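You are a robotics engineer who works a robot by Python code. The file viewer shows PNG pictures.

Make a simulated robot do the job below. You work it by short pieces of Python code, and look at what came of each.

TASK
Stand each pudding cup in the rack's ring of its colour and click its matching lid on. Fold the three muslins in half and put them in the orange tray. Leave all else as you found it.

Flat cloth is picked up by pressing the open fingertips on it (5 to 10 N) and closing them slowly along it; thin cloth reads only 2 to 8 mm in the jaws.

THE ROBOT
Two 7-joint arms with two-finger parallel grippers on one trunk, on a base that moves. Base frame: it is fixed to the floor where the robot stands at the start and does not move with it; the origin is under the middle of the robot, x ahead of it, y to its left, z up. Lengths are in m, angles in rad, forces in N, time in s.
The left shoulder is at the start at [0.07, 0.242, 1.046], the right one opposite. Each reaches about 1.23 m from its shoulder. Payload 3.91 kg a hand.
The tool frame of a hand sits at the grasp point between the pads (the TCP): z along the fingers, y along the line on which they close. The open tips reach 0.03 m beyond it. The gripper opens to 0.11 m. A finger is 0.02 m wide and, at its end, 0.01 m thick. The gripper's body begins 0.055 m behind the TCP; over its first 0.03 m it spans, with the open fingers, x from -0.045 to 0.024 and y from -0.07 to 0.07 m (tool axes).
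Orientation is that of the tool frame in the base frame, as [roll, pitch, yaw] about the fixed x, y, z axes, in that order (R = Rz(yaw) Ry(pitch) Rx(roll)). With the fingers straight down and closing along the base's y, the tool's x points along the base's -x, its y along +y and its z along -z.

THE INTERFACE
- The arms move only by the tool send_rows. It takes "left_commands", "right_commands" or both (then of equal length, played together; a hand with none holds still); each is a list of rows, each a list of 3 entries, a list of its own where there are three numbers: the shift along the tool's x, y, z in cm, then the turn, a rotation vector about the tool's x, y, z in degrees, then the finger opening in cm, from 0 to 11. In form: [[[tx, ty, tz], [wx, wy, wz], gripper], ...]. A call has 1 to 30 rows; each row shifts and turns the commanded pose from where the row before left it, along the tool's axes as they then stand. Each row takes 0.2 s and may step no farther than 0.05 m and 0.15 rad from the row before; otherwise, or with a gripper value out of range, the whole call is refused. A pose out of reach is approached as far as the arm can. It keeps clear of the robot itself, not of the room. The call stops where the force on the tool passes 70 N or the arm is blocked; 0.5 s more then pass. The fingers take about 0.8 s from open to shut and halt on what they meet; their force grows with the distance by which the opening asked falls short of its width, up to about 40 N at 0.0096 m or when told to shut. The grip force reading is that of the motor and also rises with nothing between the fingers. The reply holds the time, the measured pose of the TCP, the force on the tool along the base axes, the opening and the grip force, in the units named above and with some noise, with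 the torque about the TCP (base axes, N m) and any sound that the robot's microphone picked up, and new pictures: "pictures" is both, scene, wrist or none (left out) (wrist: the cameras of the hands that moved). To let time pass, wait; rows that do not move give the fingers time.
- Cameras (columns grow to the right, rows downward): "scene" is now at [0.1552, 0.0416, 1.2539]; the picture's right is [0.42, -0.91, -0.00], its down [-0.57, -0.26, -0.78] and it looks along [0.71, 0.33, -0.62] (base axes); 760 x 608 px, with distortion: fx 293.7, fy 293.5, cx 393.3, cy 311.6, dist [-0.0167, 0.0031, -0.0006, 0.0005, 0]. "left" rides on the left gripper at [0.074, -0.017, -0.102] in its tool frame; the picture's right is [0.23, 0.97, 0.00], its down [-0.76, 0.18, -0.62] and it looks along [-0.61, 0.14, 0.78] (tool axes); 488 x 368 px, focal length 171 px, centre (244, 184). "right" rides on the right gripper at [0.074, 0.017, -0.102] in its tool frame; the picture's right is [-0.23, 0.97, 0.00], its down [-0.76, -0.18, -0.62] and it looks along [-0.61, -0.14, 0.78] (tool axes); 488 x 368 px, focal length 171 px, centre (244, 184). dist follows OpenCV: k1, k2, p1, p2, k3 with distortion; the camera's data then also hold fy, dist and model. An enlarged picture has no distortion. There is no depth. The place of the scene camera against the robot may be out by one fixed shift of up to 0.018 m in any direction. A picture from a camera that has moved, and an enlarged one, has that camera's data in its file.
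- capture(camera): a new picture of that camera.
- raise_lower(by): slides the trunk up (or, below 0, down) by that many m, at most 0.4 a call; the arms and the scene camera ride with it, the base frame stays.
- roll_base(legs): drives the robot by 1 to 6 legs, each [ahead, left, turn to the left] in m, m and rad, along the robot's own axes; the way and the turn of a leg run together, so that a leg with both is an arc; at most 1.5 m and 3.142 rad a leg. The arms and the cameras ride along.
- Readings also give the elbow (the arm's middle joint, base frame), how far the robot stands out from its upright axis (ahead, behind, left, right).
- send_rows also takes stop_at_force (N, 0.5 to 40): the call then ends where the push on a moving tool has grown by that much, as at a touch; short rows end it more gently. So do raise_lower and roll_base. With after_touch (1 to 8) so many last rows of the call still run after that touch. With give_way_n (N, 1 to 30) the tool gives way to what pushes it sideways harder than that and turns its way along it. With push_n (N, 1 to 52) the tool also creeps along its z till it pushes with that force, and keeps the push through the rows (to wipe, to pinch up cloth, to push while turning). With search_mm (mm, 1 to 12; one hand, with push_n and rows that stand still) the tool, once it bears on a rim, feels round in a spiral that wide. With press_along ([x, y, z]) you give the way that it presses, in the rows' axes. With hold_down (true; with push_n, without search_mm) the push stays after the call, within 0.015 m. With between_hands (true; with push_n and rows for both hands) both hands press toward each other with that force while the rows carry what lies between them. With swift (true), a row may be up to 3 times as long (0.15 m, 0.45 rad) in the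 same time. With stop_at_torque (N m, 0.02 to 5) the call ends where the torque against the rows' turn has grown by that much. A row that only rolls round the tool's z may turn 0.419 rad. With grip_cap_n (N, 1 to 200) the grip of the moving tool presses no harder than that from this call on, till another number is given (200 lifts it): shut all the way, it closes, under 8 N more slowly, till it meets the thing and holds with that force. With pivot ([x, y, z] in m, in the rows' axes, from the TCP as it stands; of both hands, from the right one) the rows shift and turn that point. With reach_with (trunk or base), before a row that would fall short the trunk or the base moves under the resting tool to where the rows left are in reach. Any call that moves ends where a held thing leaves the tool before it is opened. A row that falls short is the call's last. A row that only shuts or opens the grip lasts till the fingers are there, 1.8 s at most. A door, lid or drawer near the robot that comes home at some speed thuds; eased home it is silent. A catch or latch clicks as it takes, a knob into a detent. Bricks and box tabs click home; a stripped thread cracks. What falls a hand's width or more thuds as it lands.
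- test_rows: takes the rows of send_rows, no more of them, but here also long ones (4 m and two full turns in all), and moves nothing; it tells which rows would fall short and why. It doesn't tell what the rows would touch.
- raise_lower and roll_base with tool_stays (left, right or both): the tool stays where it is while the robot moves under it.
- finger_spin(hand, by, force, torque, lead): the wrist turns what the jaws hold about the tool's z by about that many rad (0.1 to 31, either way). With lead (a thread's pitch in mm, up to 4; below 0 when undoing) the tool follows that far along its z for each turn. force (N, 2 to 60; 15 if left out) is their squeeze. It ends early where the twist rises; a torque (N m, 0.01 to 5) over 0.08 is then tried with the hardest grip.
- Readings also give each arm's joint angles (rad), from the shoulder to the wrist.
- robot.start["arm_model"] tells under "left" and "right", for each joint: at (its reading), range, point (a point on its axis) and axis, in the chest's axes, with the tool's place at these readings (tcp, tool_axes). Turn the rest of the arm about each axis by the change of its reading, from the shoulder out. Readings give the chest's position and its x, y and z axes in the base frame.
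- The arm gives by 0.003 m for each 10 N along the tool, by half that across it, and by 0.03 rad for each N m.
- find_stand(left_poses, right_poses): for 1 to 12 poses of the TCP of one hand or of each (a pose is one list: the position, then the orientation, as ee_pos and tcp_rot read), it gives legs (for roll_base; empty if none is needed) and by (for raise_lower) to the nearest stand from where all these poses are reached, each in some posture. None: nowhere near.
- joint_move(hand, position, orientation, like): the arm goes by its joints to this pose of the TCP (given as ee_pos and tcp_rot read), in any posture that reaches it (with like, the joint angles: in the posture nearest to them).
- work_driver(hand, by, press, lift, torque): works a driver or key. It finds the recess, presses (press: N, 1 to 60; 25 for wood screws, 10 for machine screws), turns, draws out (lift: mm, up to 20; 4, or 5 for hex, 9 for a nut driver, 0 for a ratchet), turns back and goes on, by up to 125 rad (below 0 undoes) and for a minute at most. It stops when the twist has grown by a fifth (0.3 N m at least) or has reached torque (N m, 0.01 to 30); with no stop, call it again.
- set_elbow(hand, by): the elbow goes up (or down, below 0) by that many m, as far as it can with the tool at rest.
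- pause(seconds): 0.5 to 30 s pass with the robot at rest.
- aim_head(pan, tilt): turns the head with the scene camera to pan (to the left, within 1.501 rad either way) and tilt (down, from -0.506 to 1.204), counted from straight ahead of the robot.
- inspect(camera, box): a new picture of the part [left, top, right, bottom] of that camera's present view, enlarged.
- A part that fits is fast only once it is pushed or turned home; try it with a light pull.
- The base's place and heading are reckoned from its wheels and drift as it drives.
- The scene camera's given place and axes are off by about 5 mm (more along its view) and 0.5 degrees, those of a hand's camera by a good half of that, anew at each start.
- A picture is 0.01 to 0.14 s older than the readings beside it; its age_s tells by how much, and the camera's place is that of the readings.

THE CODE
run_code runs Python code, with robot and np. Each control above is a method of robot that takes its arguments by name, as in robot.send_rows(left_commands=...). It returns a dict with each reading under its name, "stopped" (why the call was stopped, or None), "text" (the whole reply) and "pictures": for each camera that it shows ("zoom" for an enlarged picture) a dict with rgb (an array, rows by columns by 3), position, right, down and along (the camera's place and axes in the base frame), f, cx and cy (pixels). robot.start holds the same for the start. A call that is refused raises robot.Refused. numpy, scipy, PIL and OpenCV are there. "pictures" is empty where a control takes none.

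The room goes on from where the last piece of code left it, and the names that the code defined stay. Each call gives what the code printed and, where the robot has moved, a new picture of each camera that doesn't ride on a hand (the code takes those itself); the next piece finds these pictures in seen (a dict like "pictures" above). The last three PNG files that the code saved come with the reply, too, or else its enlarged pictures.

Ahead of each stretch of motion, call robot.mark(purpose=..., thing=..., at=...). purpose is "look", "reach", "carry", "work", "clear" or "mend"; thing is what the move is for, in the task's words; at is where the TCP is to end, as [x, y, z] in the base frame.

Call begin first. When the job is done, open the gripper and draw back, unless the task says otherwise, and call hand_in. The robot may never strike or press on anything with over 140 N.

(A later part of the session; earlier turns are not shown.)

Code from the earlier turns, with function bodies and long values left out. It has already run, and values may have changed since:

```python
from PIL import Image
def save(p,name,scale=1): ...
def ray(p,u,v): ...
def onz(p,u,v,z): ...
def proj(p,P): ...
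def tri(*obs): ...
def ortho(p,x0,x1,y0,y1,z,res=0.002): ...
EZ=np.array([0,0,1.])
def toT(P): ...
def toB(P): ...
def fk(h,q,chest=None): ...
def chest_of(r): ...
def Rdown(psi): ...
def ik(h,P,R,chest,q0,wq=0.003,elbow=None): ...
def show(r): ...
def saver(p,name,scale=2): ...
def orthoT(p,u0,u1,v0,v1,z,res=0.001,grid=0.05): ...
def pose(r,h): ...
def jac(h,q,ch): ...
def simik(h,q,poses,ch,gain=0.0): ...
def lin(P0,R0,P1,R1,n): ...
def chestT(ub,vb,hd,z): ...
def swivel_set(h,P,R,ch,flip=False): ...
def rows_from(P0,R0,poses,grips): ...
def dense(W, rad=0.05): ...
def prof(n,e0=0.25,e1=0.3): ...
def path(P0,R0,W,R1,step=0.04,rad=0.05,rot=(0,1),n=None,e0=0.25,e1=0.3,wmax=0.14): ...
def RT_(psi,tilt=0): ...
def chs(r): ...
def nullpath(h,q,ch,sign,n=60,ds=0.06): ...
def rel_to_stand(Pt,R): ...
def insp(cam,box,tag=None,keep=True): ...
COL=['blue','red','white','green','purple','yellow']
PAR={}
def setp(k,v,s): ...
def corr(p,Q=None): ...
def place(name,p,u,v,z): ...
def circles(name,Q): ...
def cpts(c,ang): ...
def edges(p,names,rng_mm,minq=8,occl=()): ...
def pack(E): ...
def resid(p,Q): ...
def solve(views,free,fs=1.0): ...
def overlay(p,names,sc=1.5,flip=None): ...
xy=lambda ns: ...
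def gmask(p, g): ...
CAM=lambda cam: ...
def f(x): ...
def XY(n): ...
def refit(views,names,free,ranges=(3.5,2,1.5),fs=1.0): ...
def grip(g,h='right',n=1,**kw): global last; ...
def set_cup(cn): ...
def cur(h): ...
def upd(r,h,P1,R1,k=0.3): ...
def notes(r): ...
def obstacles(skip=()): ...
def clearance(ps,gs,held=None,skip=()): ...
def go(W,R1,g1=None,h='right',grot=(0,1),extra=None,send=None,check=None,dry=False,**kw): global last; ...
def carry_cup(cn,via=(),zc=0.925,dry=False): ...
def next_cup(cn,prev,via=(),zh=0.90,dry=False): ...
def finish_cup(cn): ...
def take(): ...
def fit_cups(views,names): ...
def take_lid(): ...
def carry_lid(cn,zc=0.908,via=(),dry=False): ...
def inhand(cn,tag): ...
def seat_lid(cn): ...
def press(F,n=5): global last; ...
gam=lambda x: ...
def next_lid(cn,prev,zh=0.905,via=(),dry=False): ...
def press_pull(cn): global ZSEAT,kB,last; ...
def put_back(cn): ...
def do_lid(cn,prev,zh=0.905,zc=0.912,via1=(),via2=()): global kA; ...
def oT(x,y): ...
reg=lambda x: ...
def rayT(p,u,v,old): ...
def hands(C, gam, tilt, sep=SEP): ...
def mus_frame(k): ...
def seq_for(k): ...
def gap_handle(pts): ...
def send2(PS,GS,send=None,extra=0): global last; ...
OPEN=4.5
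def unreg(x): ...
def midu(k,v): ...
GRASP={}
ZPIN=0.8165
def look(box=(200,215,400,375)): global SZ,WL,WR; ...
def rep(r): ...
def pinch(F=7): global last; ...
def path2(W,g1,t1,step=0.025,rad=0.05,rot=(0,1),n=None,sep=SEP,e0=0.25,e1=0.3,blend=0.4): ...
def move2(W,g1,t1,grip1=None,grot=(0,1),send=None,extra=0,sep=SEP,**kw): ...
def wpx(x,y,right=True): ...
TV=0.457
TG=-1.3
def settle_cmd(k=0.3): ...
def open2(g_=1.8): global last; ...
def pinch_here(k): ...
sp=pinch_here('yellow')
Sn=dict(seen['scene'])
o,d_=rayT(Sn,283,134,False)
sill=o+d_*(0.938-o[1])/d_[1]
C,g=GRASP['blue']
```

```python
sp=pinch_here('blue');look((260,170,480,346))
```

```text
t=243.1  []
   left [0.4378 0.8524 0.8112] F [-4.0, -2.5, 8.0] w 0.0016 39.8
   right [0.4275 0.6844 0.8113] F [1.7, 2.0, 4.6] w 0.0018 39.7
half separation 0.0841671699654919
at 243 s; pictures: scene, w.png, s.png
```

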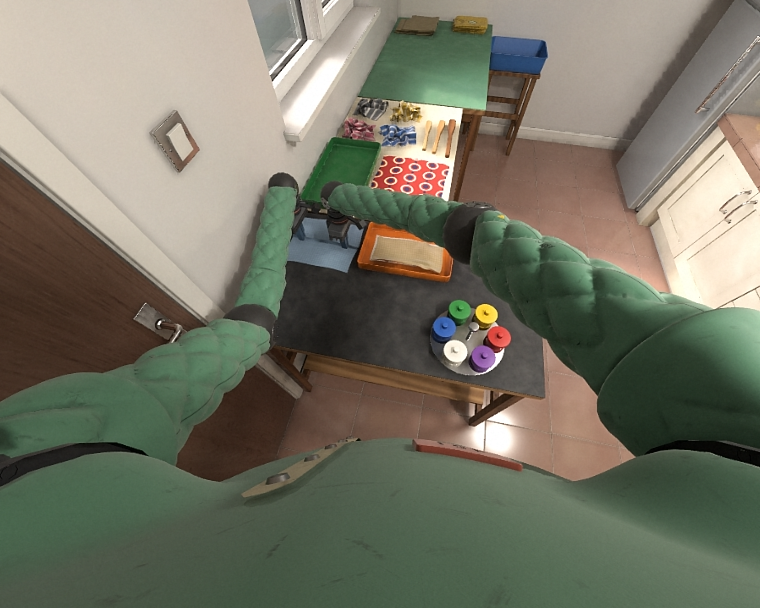

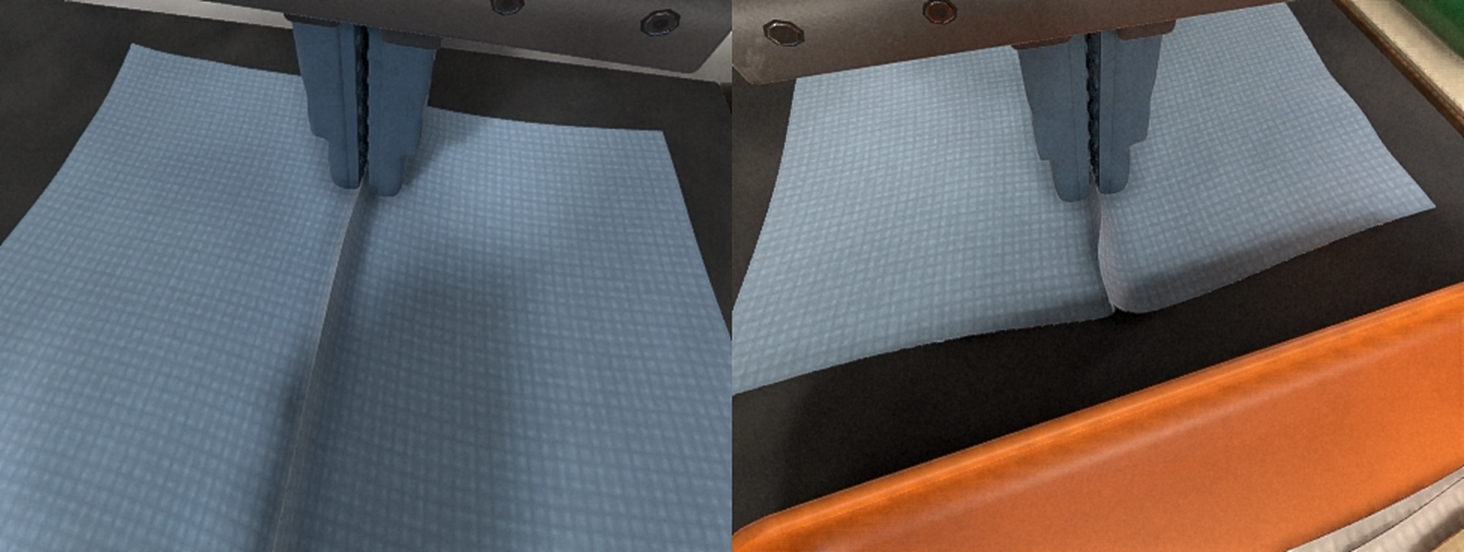

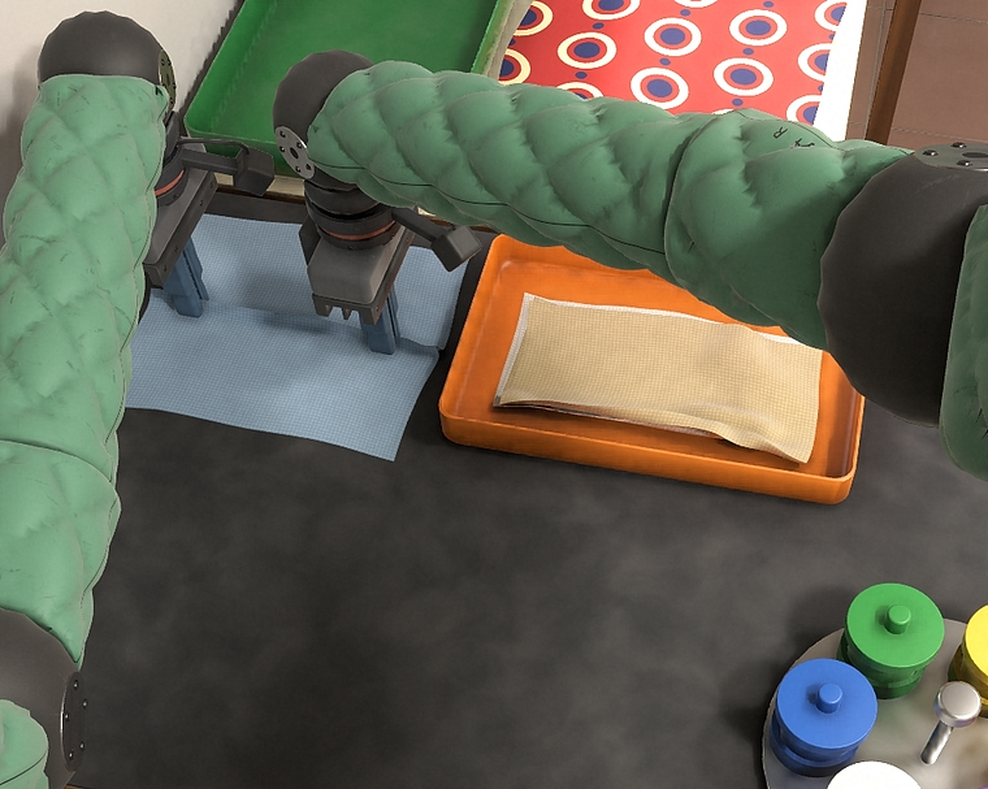

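```python
robot.mark(purpose='carry',thing='the blue muslin',at=list(hands([0.385,TV,0.838],TG,25)['right'][0]))
move2([[C[0],C[1]-0.004,0.978],[0.49,0.52,0.975],[0.505,TV,0.96]],TG,20,step=0.022,rad=[0.05,0.04],rot=(0.15,0.8),sep=sp,e0=0.3,e1=0.3)
look((325,160,505,304))
```

```text
sim: handle gap 0.069 q6 -1.80 wrist v 0.852 elbow y_rel 0.146
t=250.1 n=29  []
   left [0.5066 0.5401 0.96  ] err [-0.1 -0.4  0. ] F [-0.7, -0.3, 0.0] w 0.0016 39.8 elbow [-0.055  0.569  1.019] q6 -1.543
   right [0.5019 0.3714 0.96  ] err [-0.2 -2.6  0. ] F [-0.1, 1.0, 0.3] w 0.0016 39.9 elbow [ 0.189 -0.045  1.288] q6 -1.182
at 250 s; pictures: scene, w.png, s.png
```

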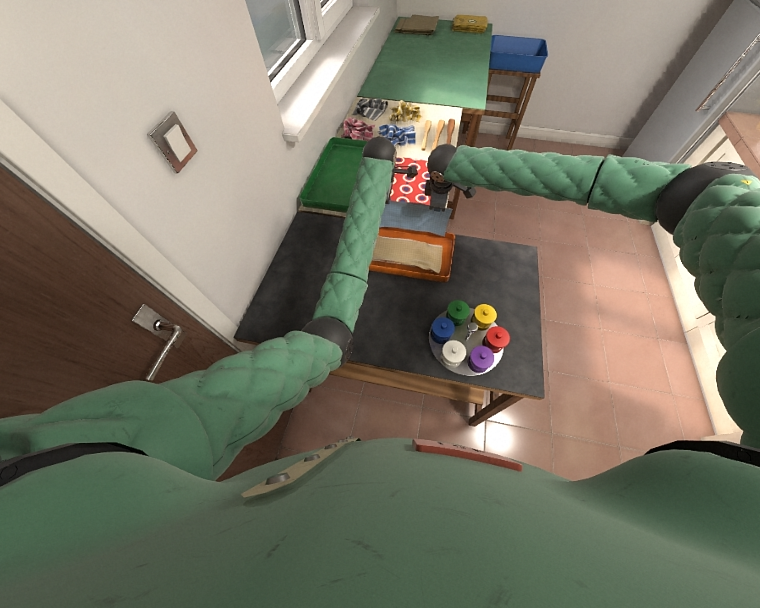

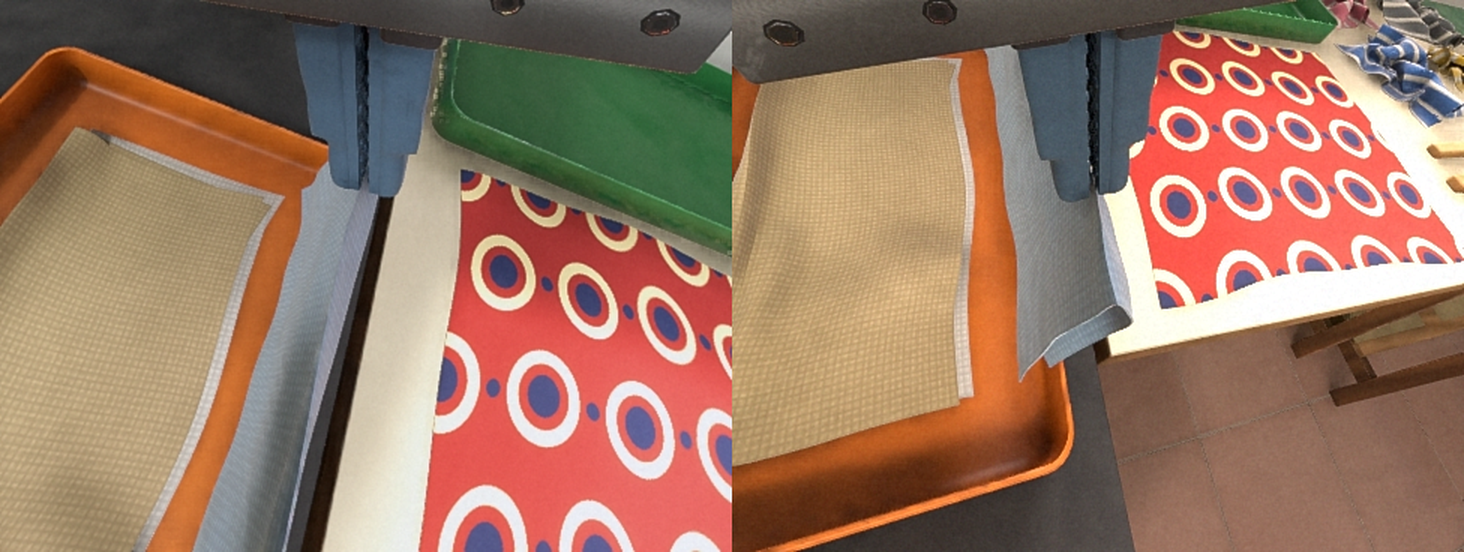

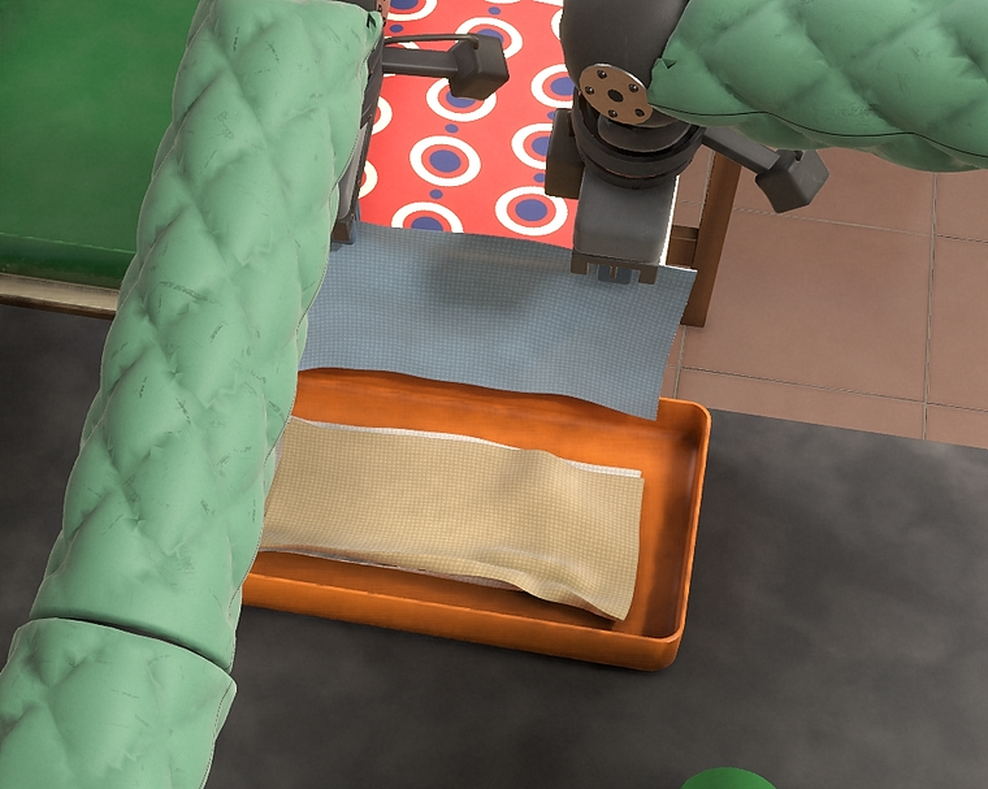

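```python
settle_cmd()
move2([[0.496,TV+0.002,0.93],[0.425,TV+0.003,0.888],[0.379,TV+0.003,0.837]],TG,25,step=0.013,rad=0.04,sep=sp)
look((325,180,505,324))
```

```text
sim: handle gap 0.228 q6 -1.53 wrist v 0.545 elbow y_rel 0.147
t=254.6 n=19  []
   left [0.38   0.5432 0.8368] err [-0.8 -0.5 -0.2] F [-0.8, 0.1, -0.1] w 0.0016 40.1 elbow [-0.203  0.568  0.939] q6 -1.358
   right [0.3762 0.375  0.8361] err [-0.1 -1.9 -0.9] F [0.0, 0.6, 0.5] w 0.0016 40.3 elbow [ 0.152 -0.062  1.215] q6 -1.141
at 255 s; pictures: scene, w.png, s.png
```

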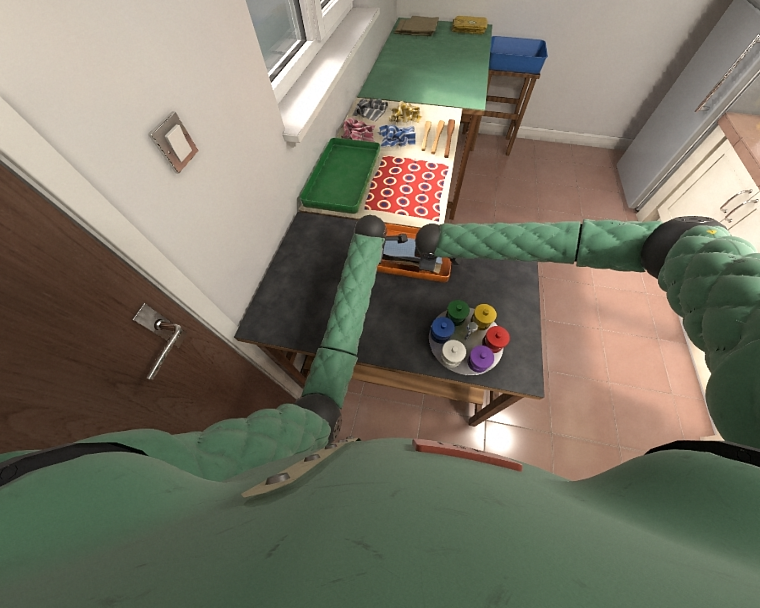

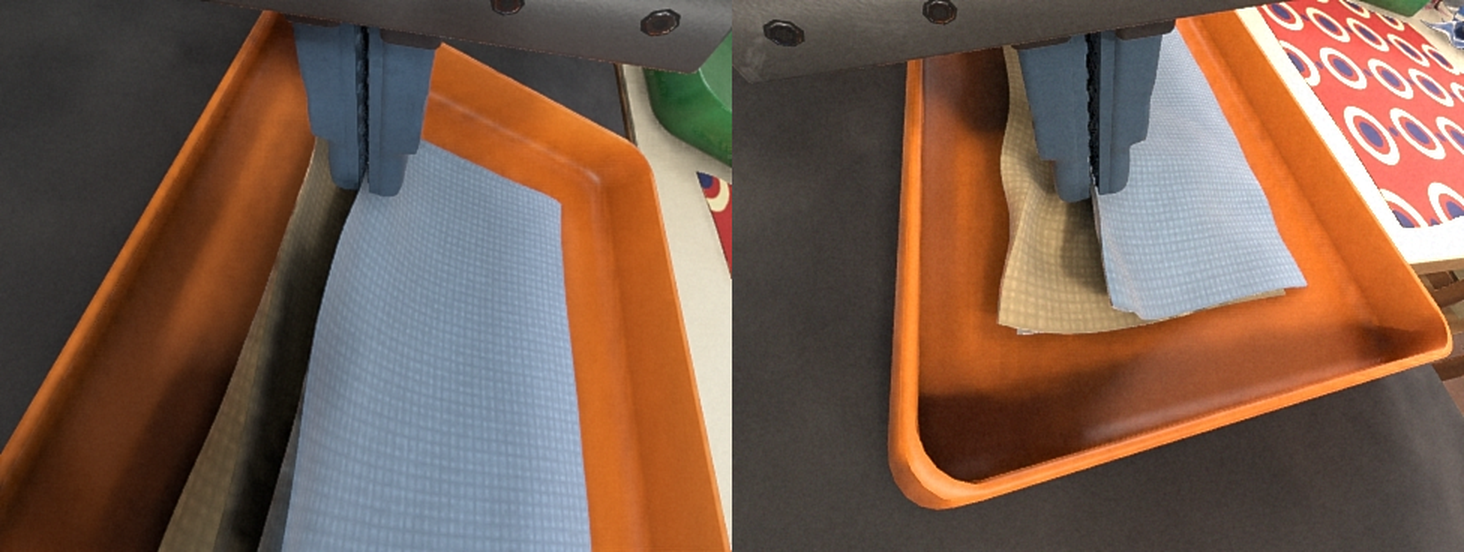

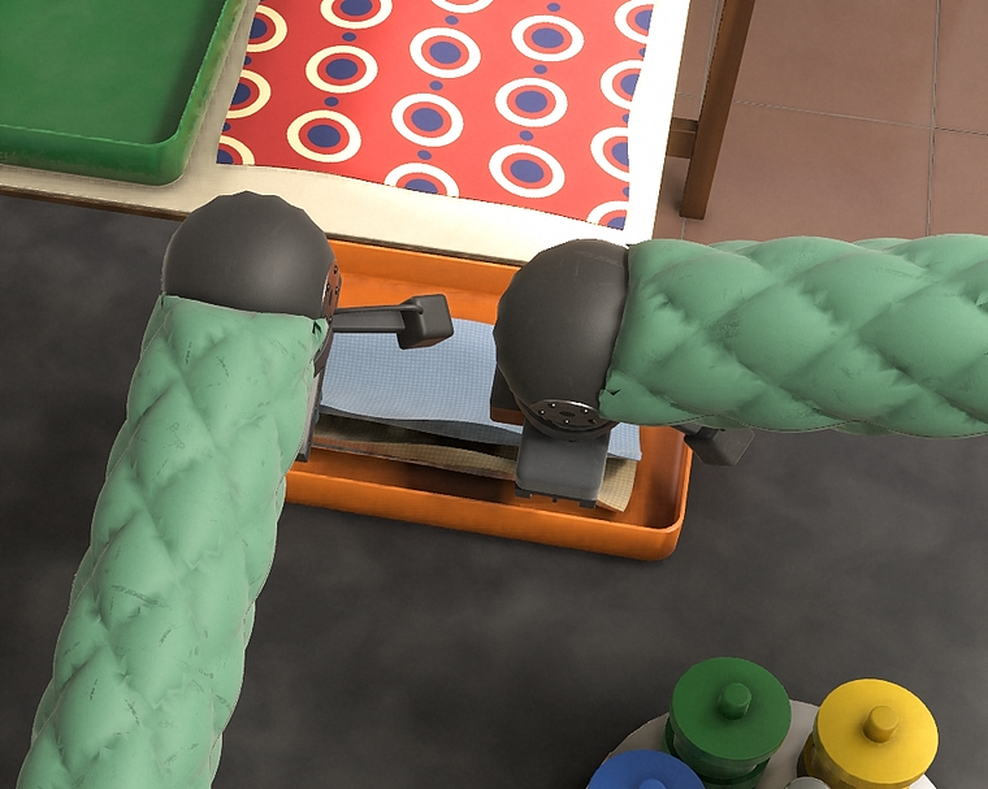

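```python
robot.mark(purpose='clear',thing='the blue muslin',at=list(hands([0.15,0.54,0.96],TG,25,0.12)['right'][0]))
open2(1.5)
move2([[0.362,TV+0.003,0.875],[0.30,0.48,0.93],[0.15,0.54,0.96]],TG,25,grip1=11,grot=(0.35,1),step=0.03,rad=0.03,sep=0.12,e0=0.4)
T1=insp('scene',[350,205,465,297],50,keep=False);save(T1,'a.png',1.3)
T2=insp('scene',[420,285,550,389],50,keep=False);save(T2,'b.png',1.3)
Image.fromarray(orthoT(corr(T1),0.28,0.6,0.25,0.7,0.797,res=0.0005)).save('o1.png')
```

```text
t=255.1  []
   left [0.38   0.5434 0.8374] F [-0.8, 0.1, -0.2] w 0.0148 0.0
   right [0.376  0.3753 0.8367] F [0.0, 0.5, 0.3] w 0.0148 0.0
sim: handle gap 0.176 q6 -1.68 wrist v 0.662 elbow y_rel 0.172
t=258.4 n=14  []
   left [0.1523 0.6599 0.9599] err [-0.4 -0.2 -0.1] F [-0.7, 0.2, -0.2] w 0.1094 0.0 elbow [-0.379  0.629  0.905] q6 -1.682
   right [0.1458 0.4195 0.9589] err [-1.1 -1.1 -1.1] F [0.3, 0.5, 0.3] w 0.1096 0.1 elbow [ 0.152 -0.064  1.216] q6 -1.58
at 258 s; pictures: scene, a.png, b.png, o1.png
```

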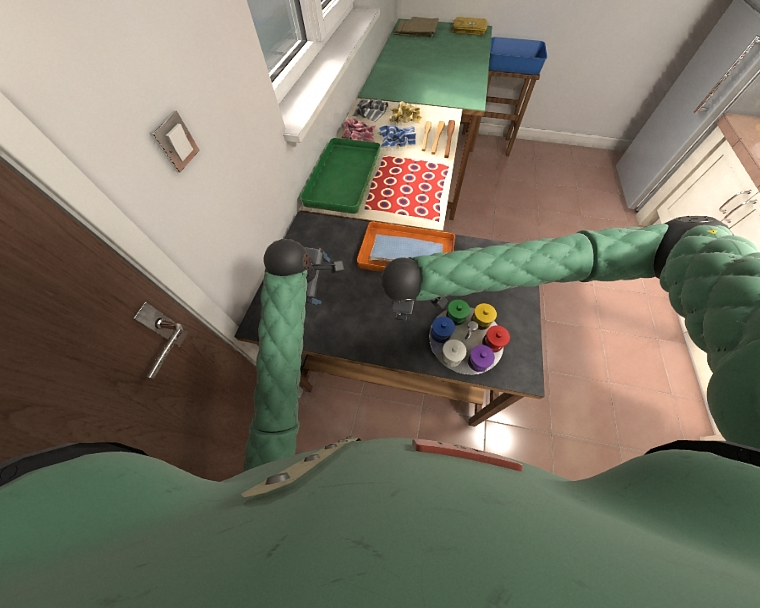

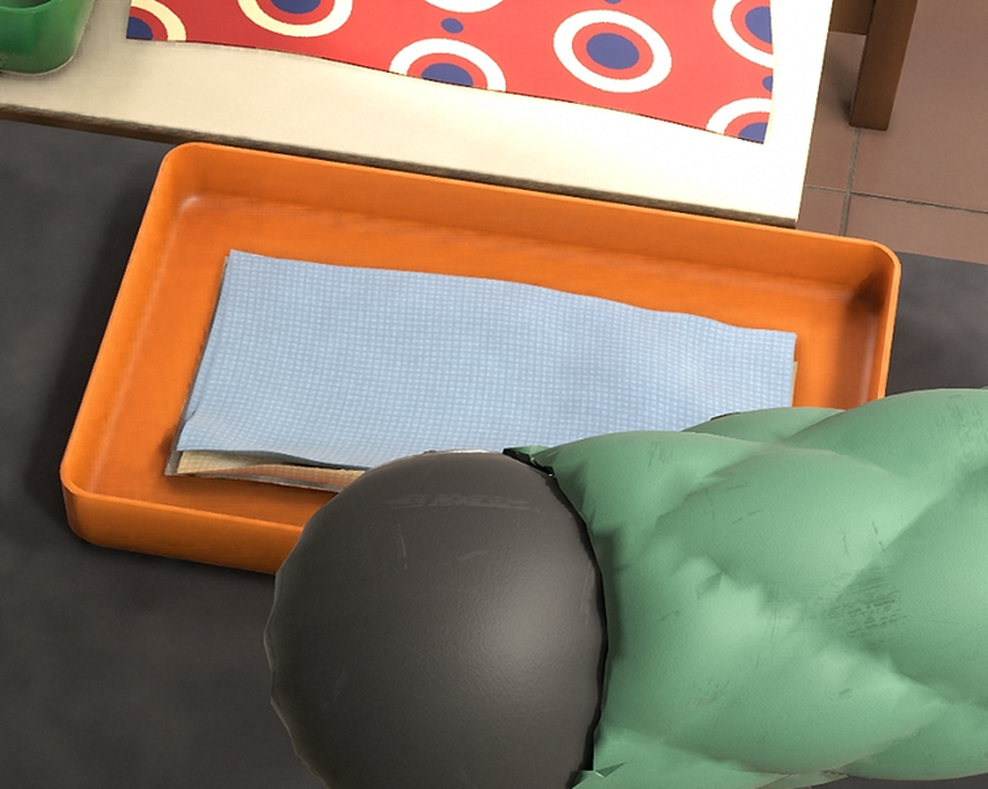

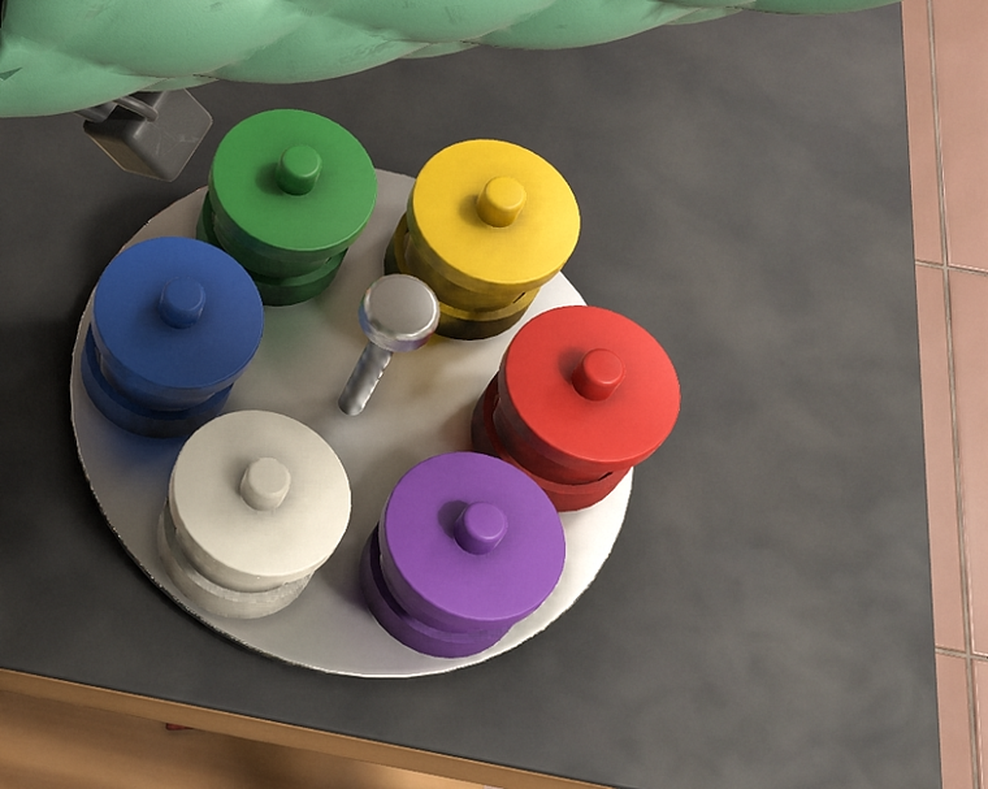

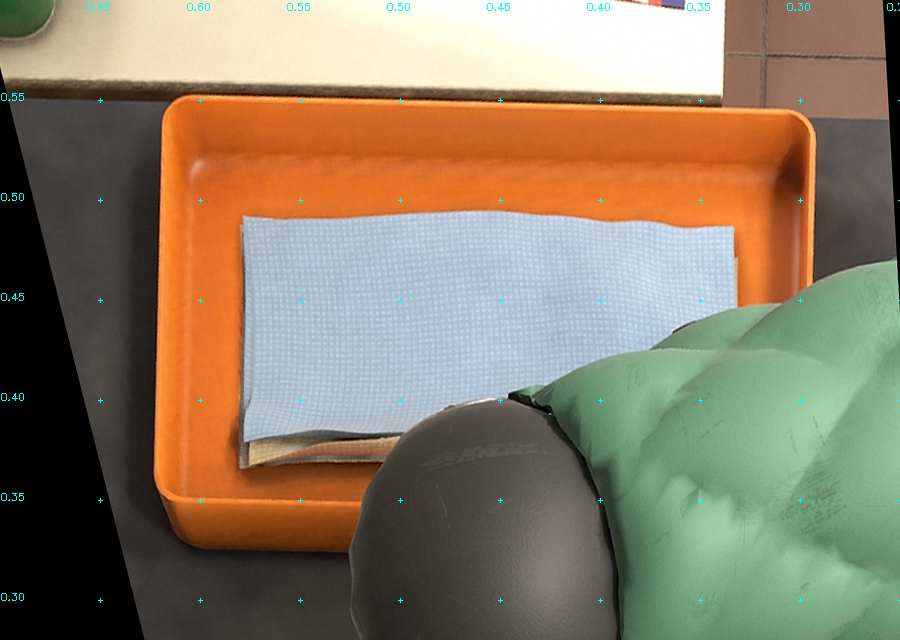

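```python
Rf=robot.capture(camera='right')['pictures']['right'];saver(Rf,'r.png')
Wf=insp('right',[0,60,180,240],51,keep=False);saver(Wf,'w.png',2.2)
LO=['lidon.'+c_ for c_ in COL]
for c_ in COL:
    setp(f'lidon.{c_}.x',PAR[f'cupin.{c_}.x'],0.001);setp(f'lidon.{c_}.y',PAR[f'cupin.{c_}.y'],0.001);setp(f'lidon.{c_}.z',0.8345,0.003)
for rg in(2,1.2):
    T2['E']=pack([e for e in edges(T2,LO,rg) if e[1]!=1]);solve([T2],xy(LO)+[n+'.z' for n in LO])
for c_ in COL:print(c_,((XY('lidon.'+c_)-XY('ring.'+c_))[:2]*1000).round(1),round(PAR[f'lidon.{c_}.z'],4))
```

```text
blue [ 0.7 -0.3] 0.834
red [ 1.9 -0.1] 0.8335
white [ 0.2 -0.3] 0.8347
green [ 2.1 -0.1] 0.831
purple [ 0.3 -0.4] 0.8312
yellow [ 1.9 -0.4] 0.8335
at 258 s; pictures: r.png, w.png
```

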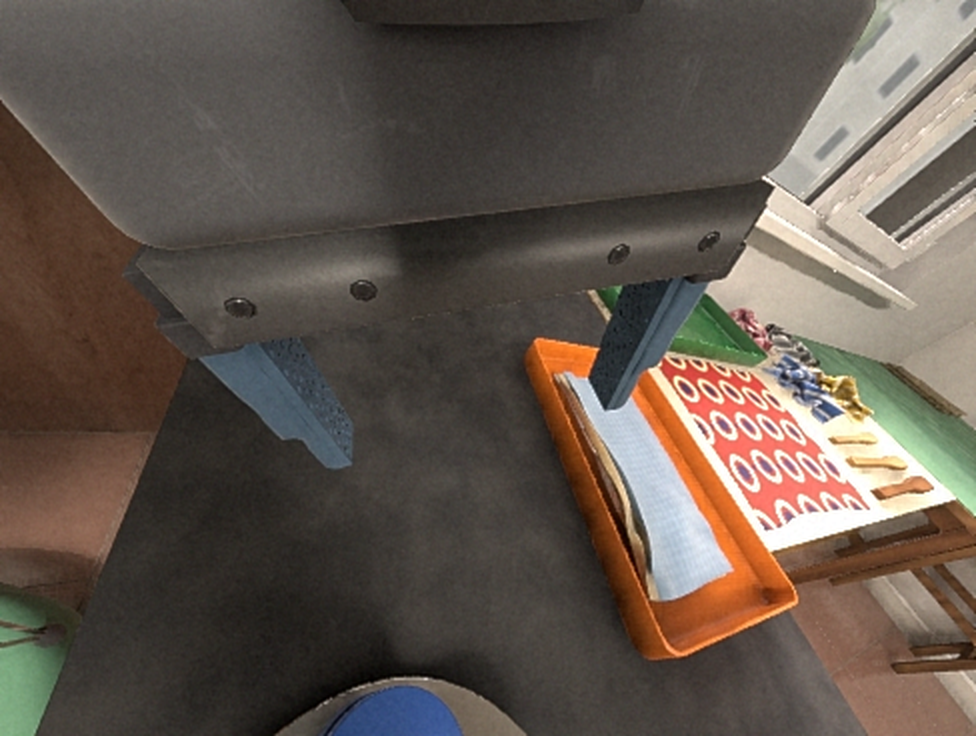

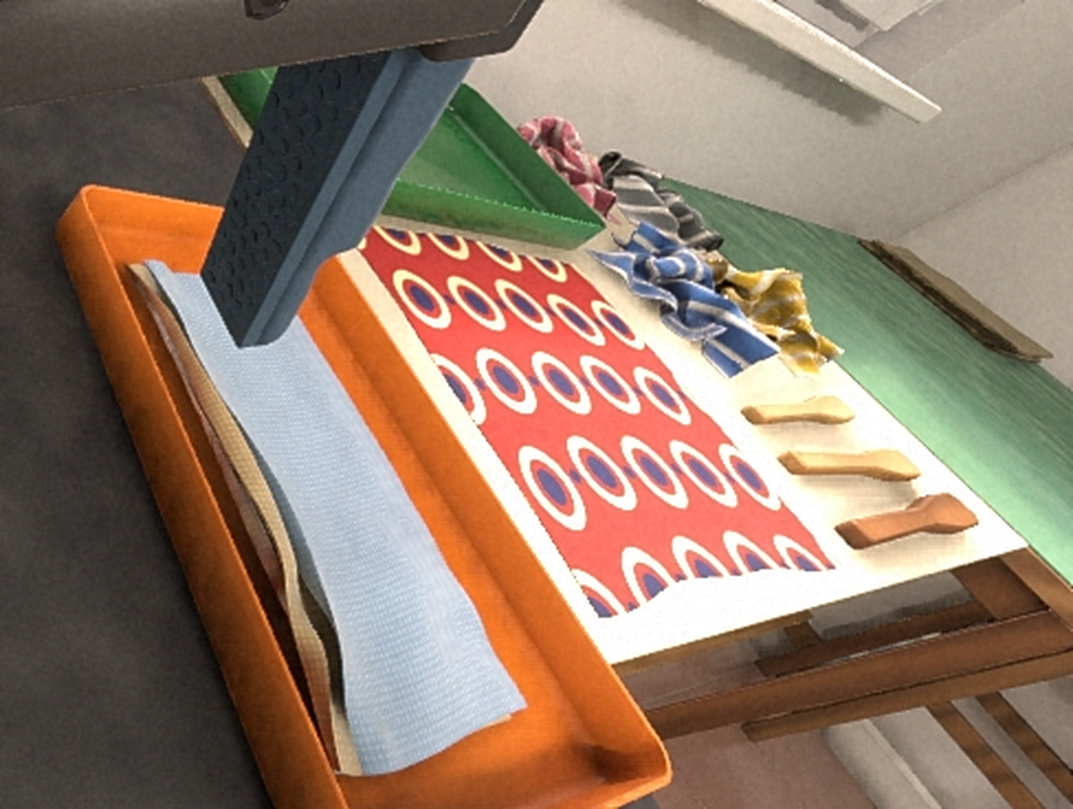

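Request:
hand_in()

```text
Handed in.
```

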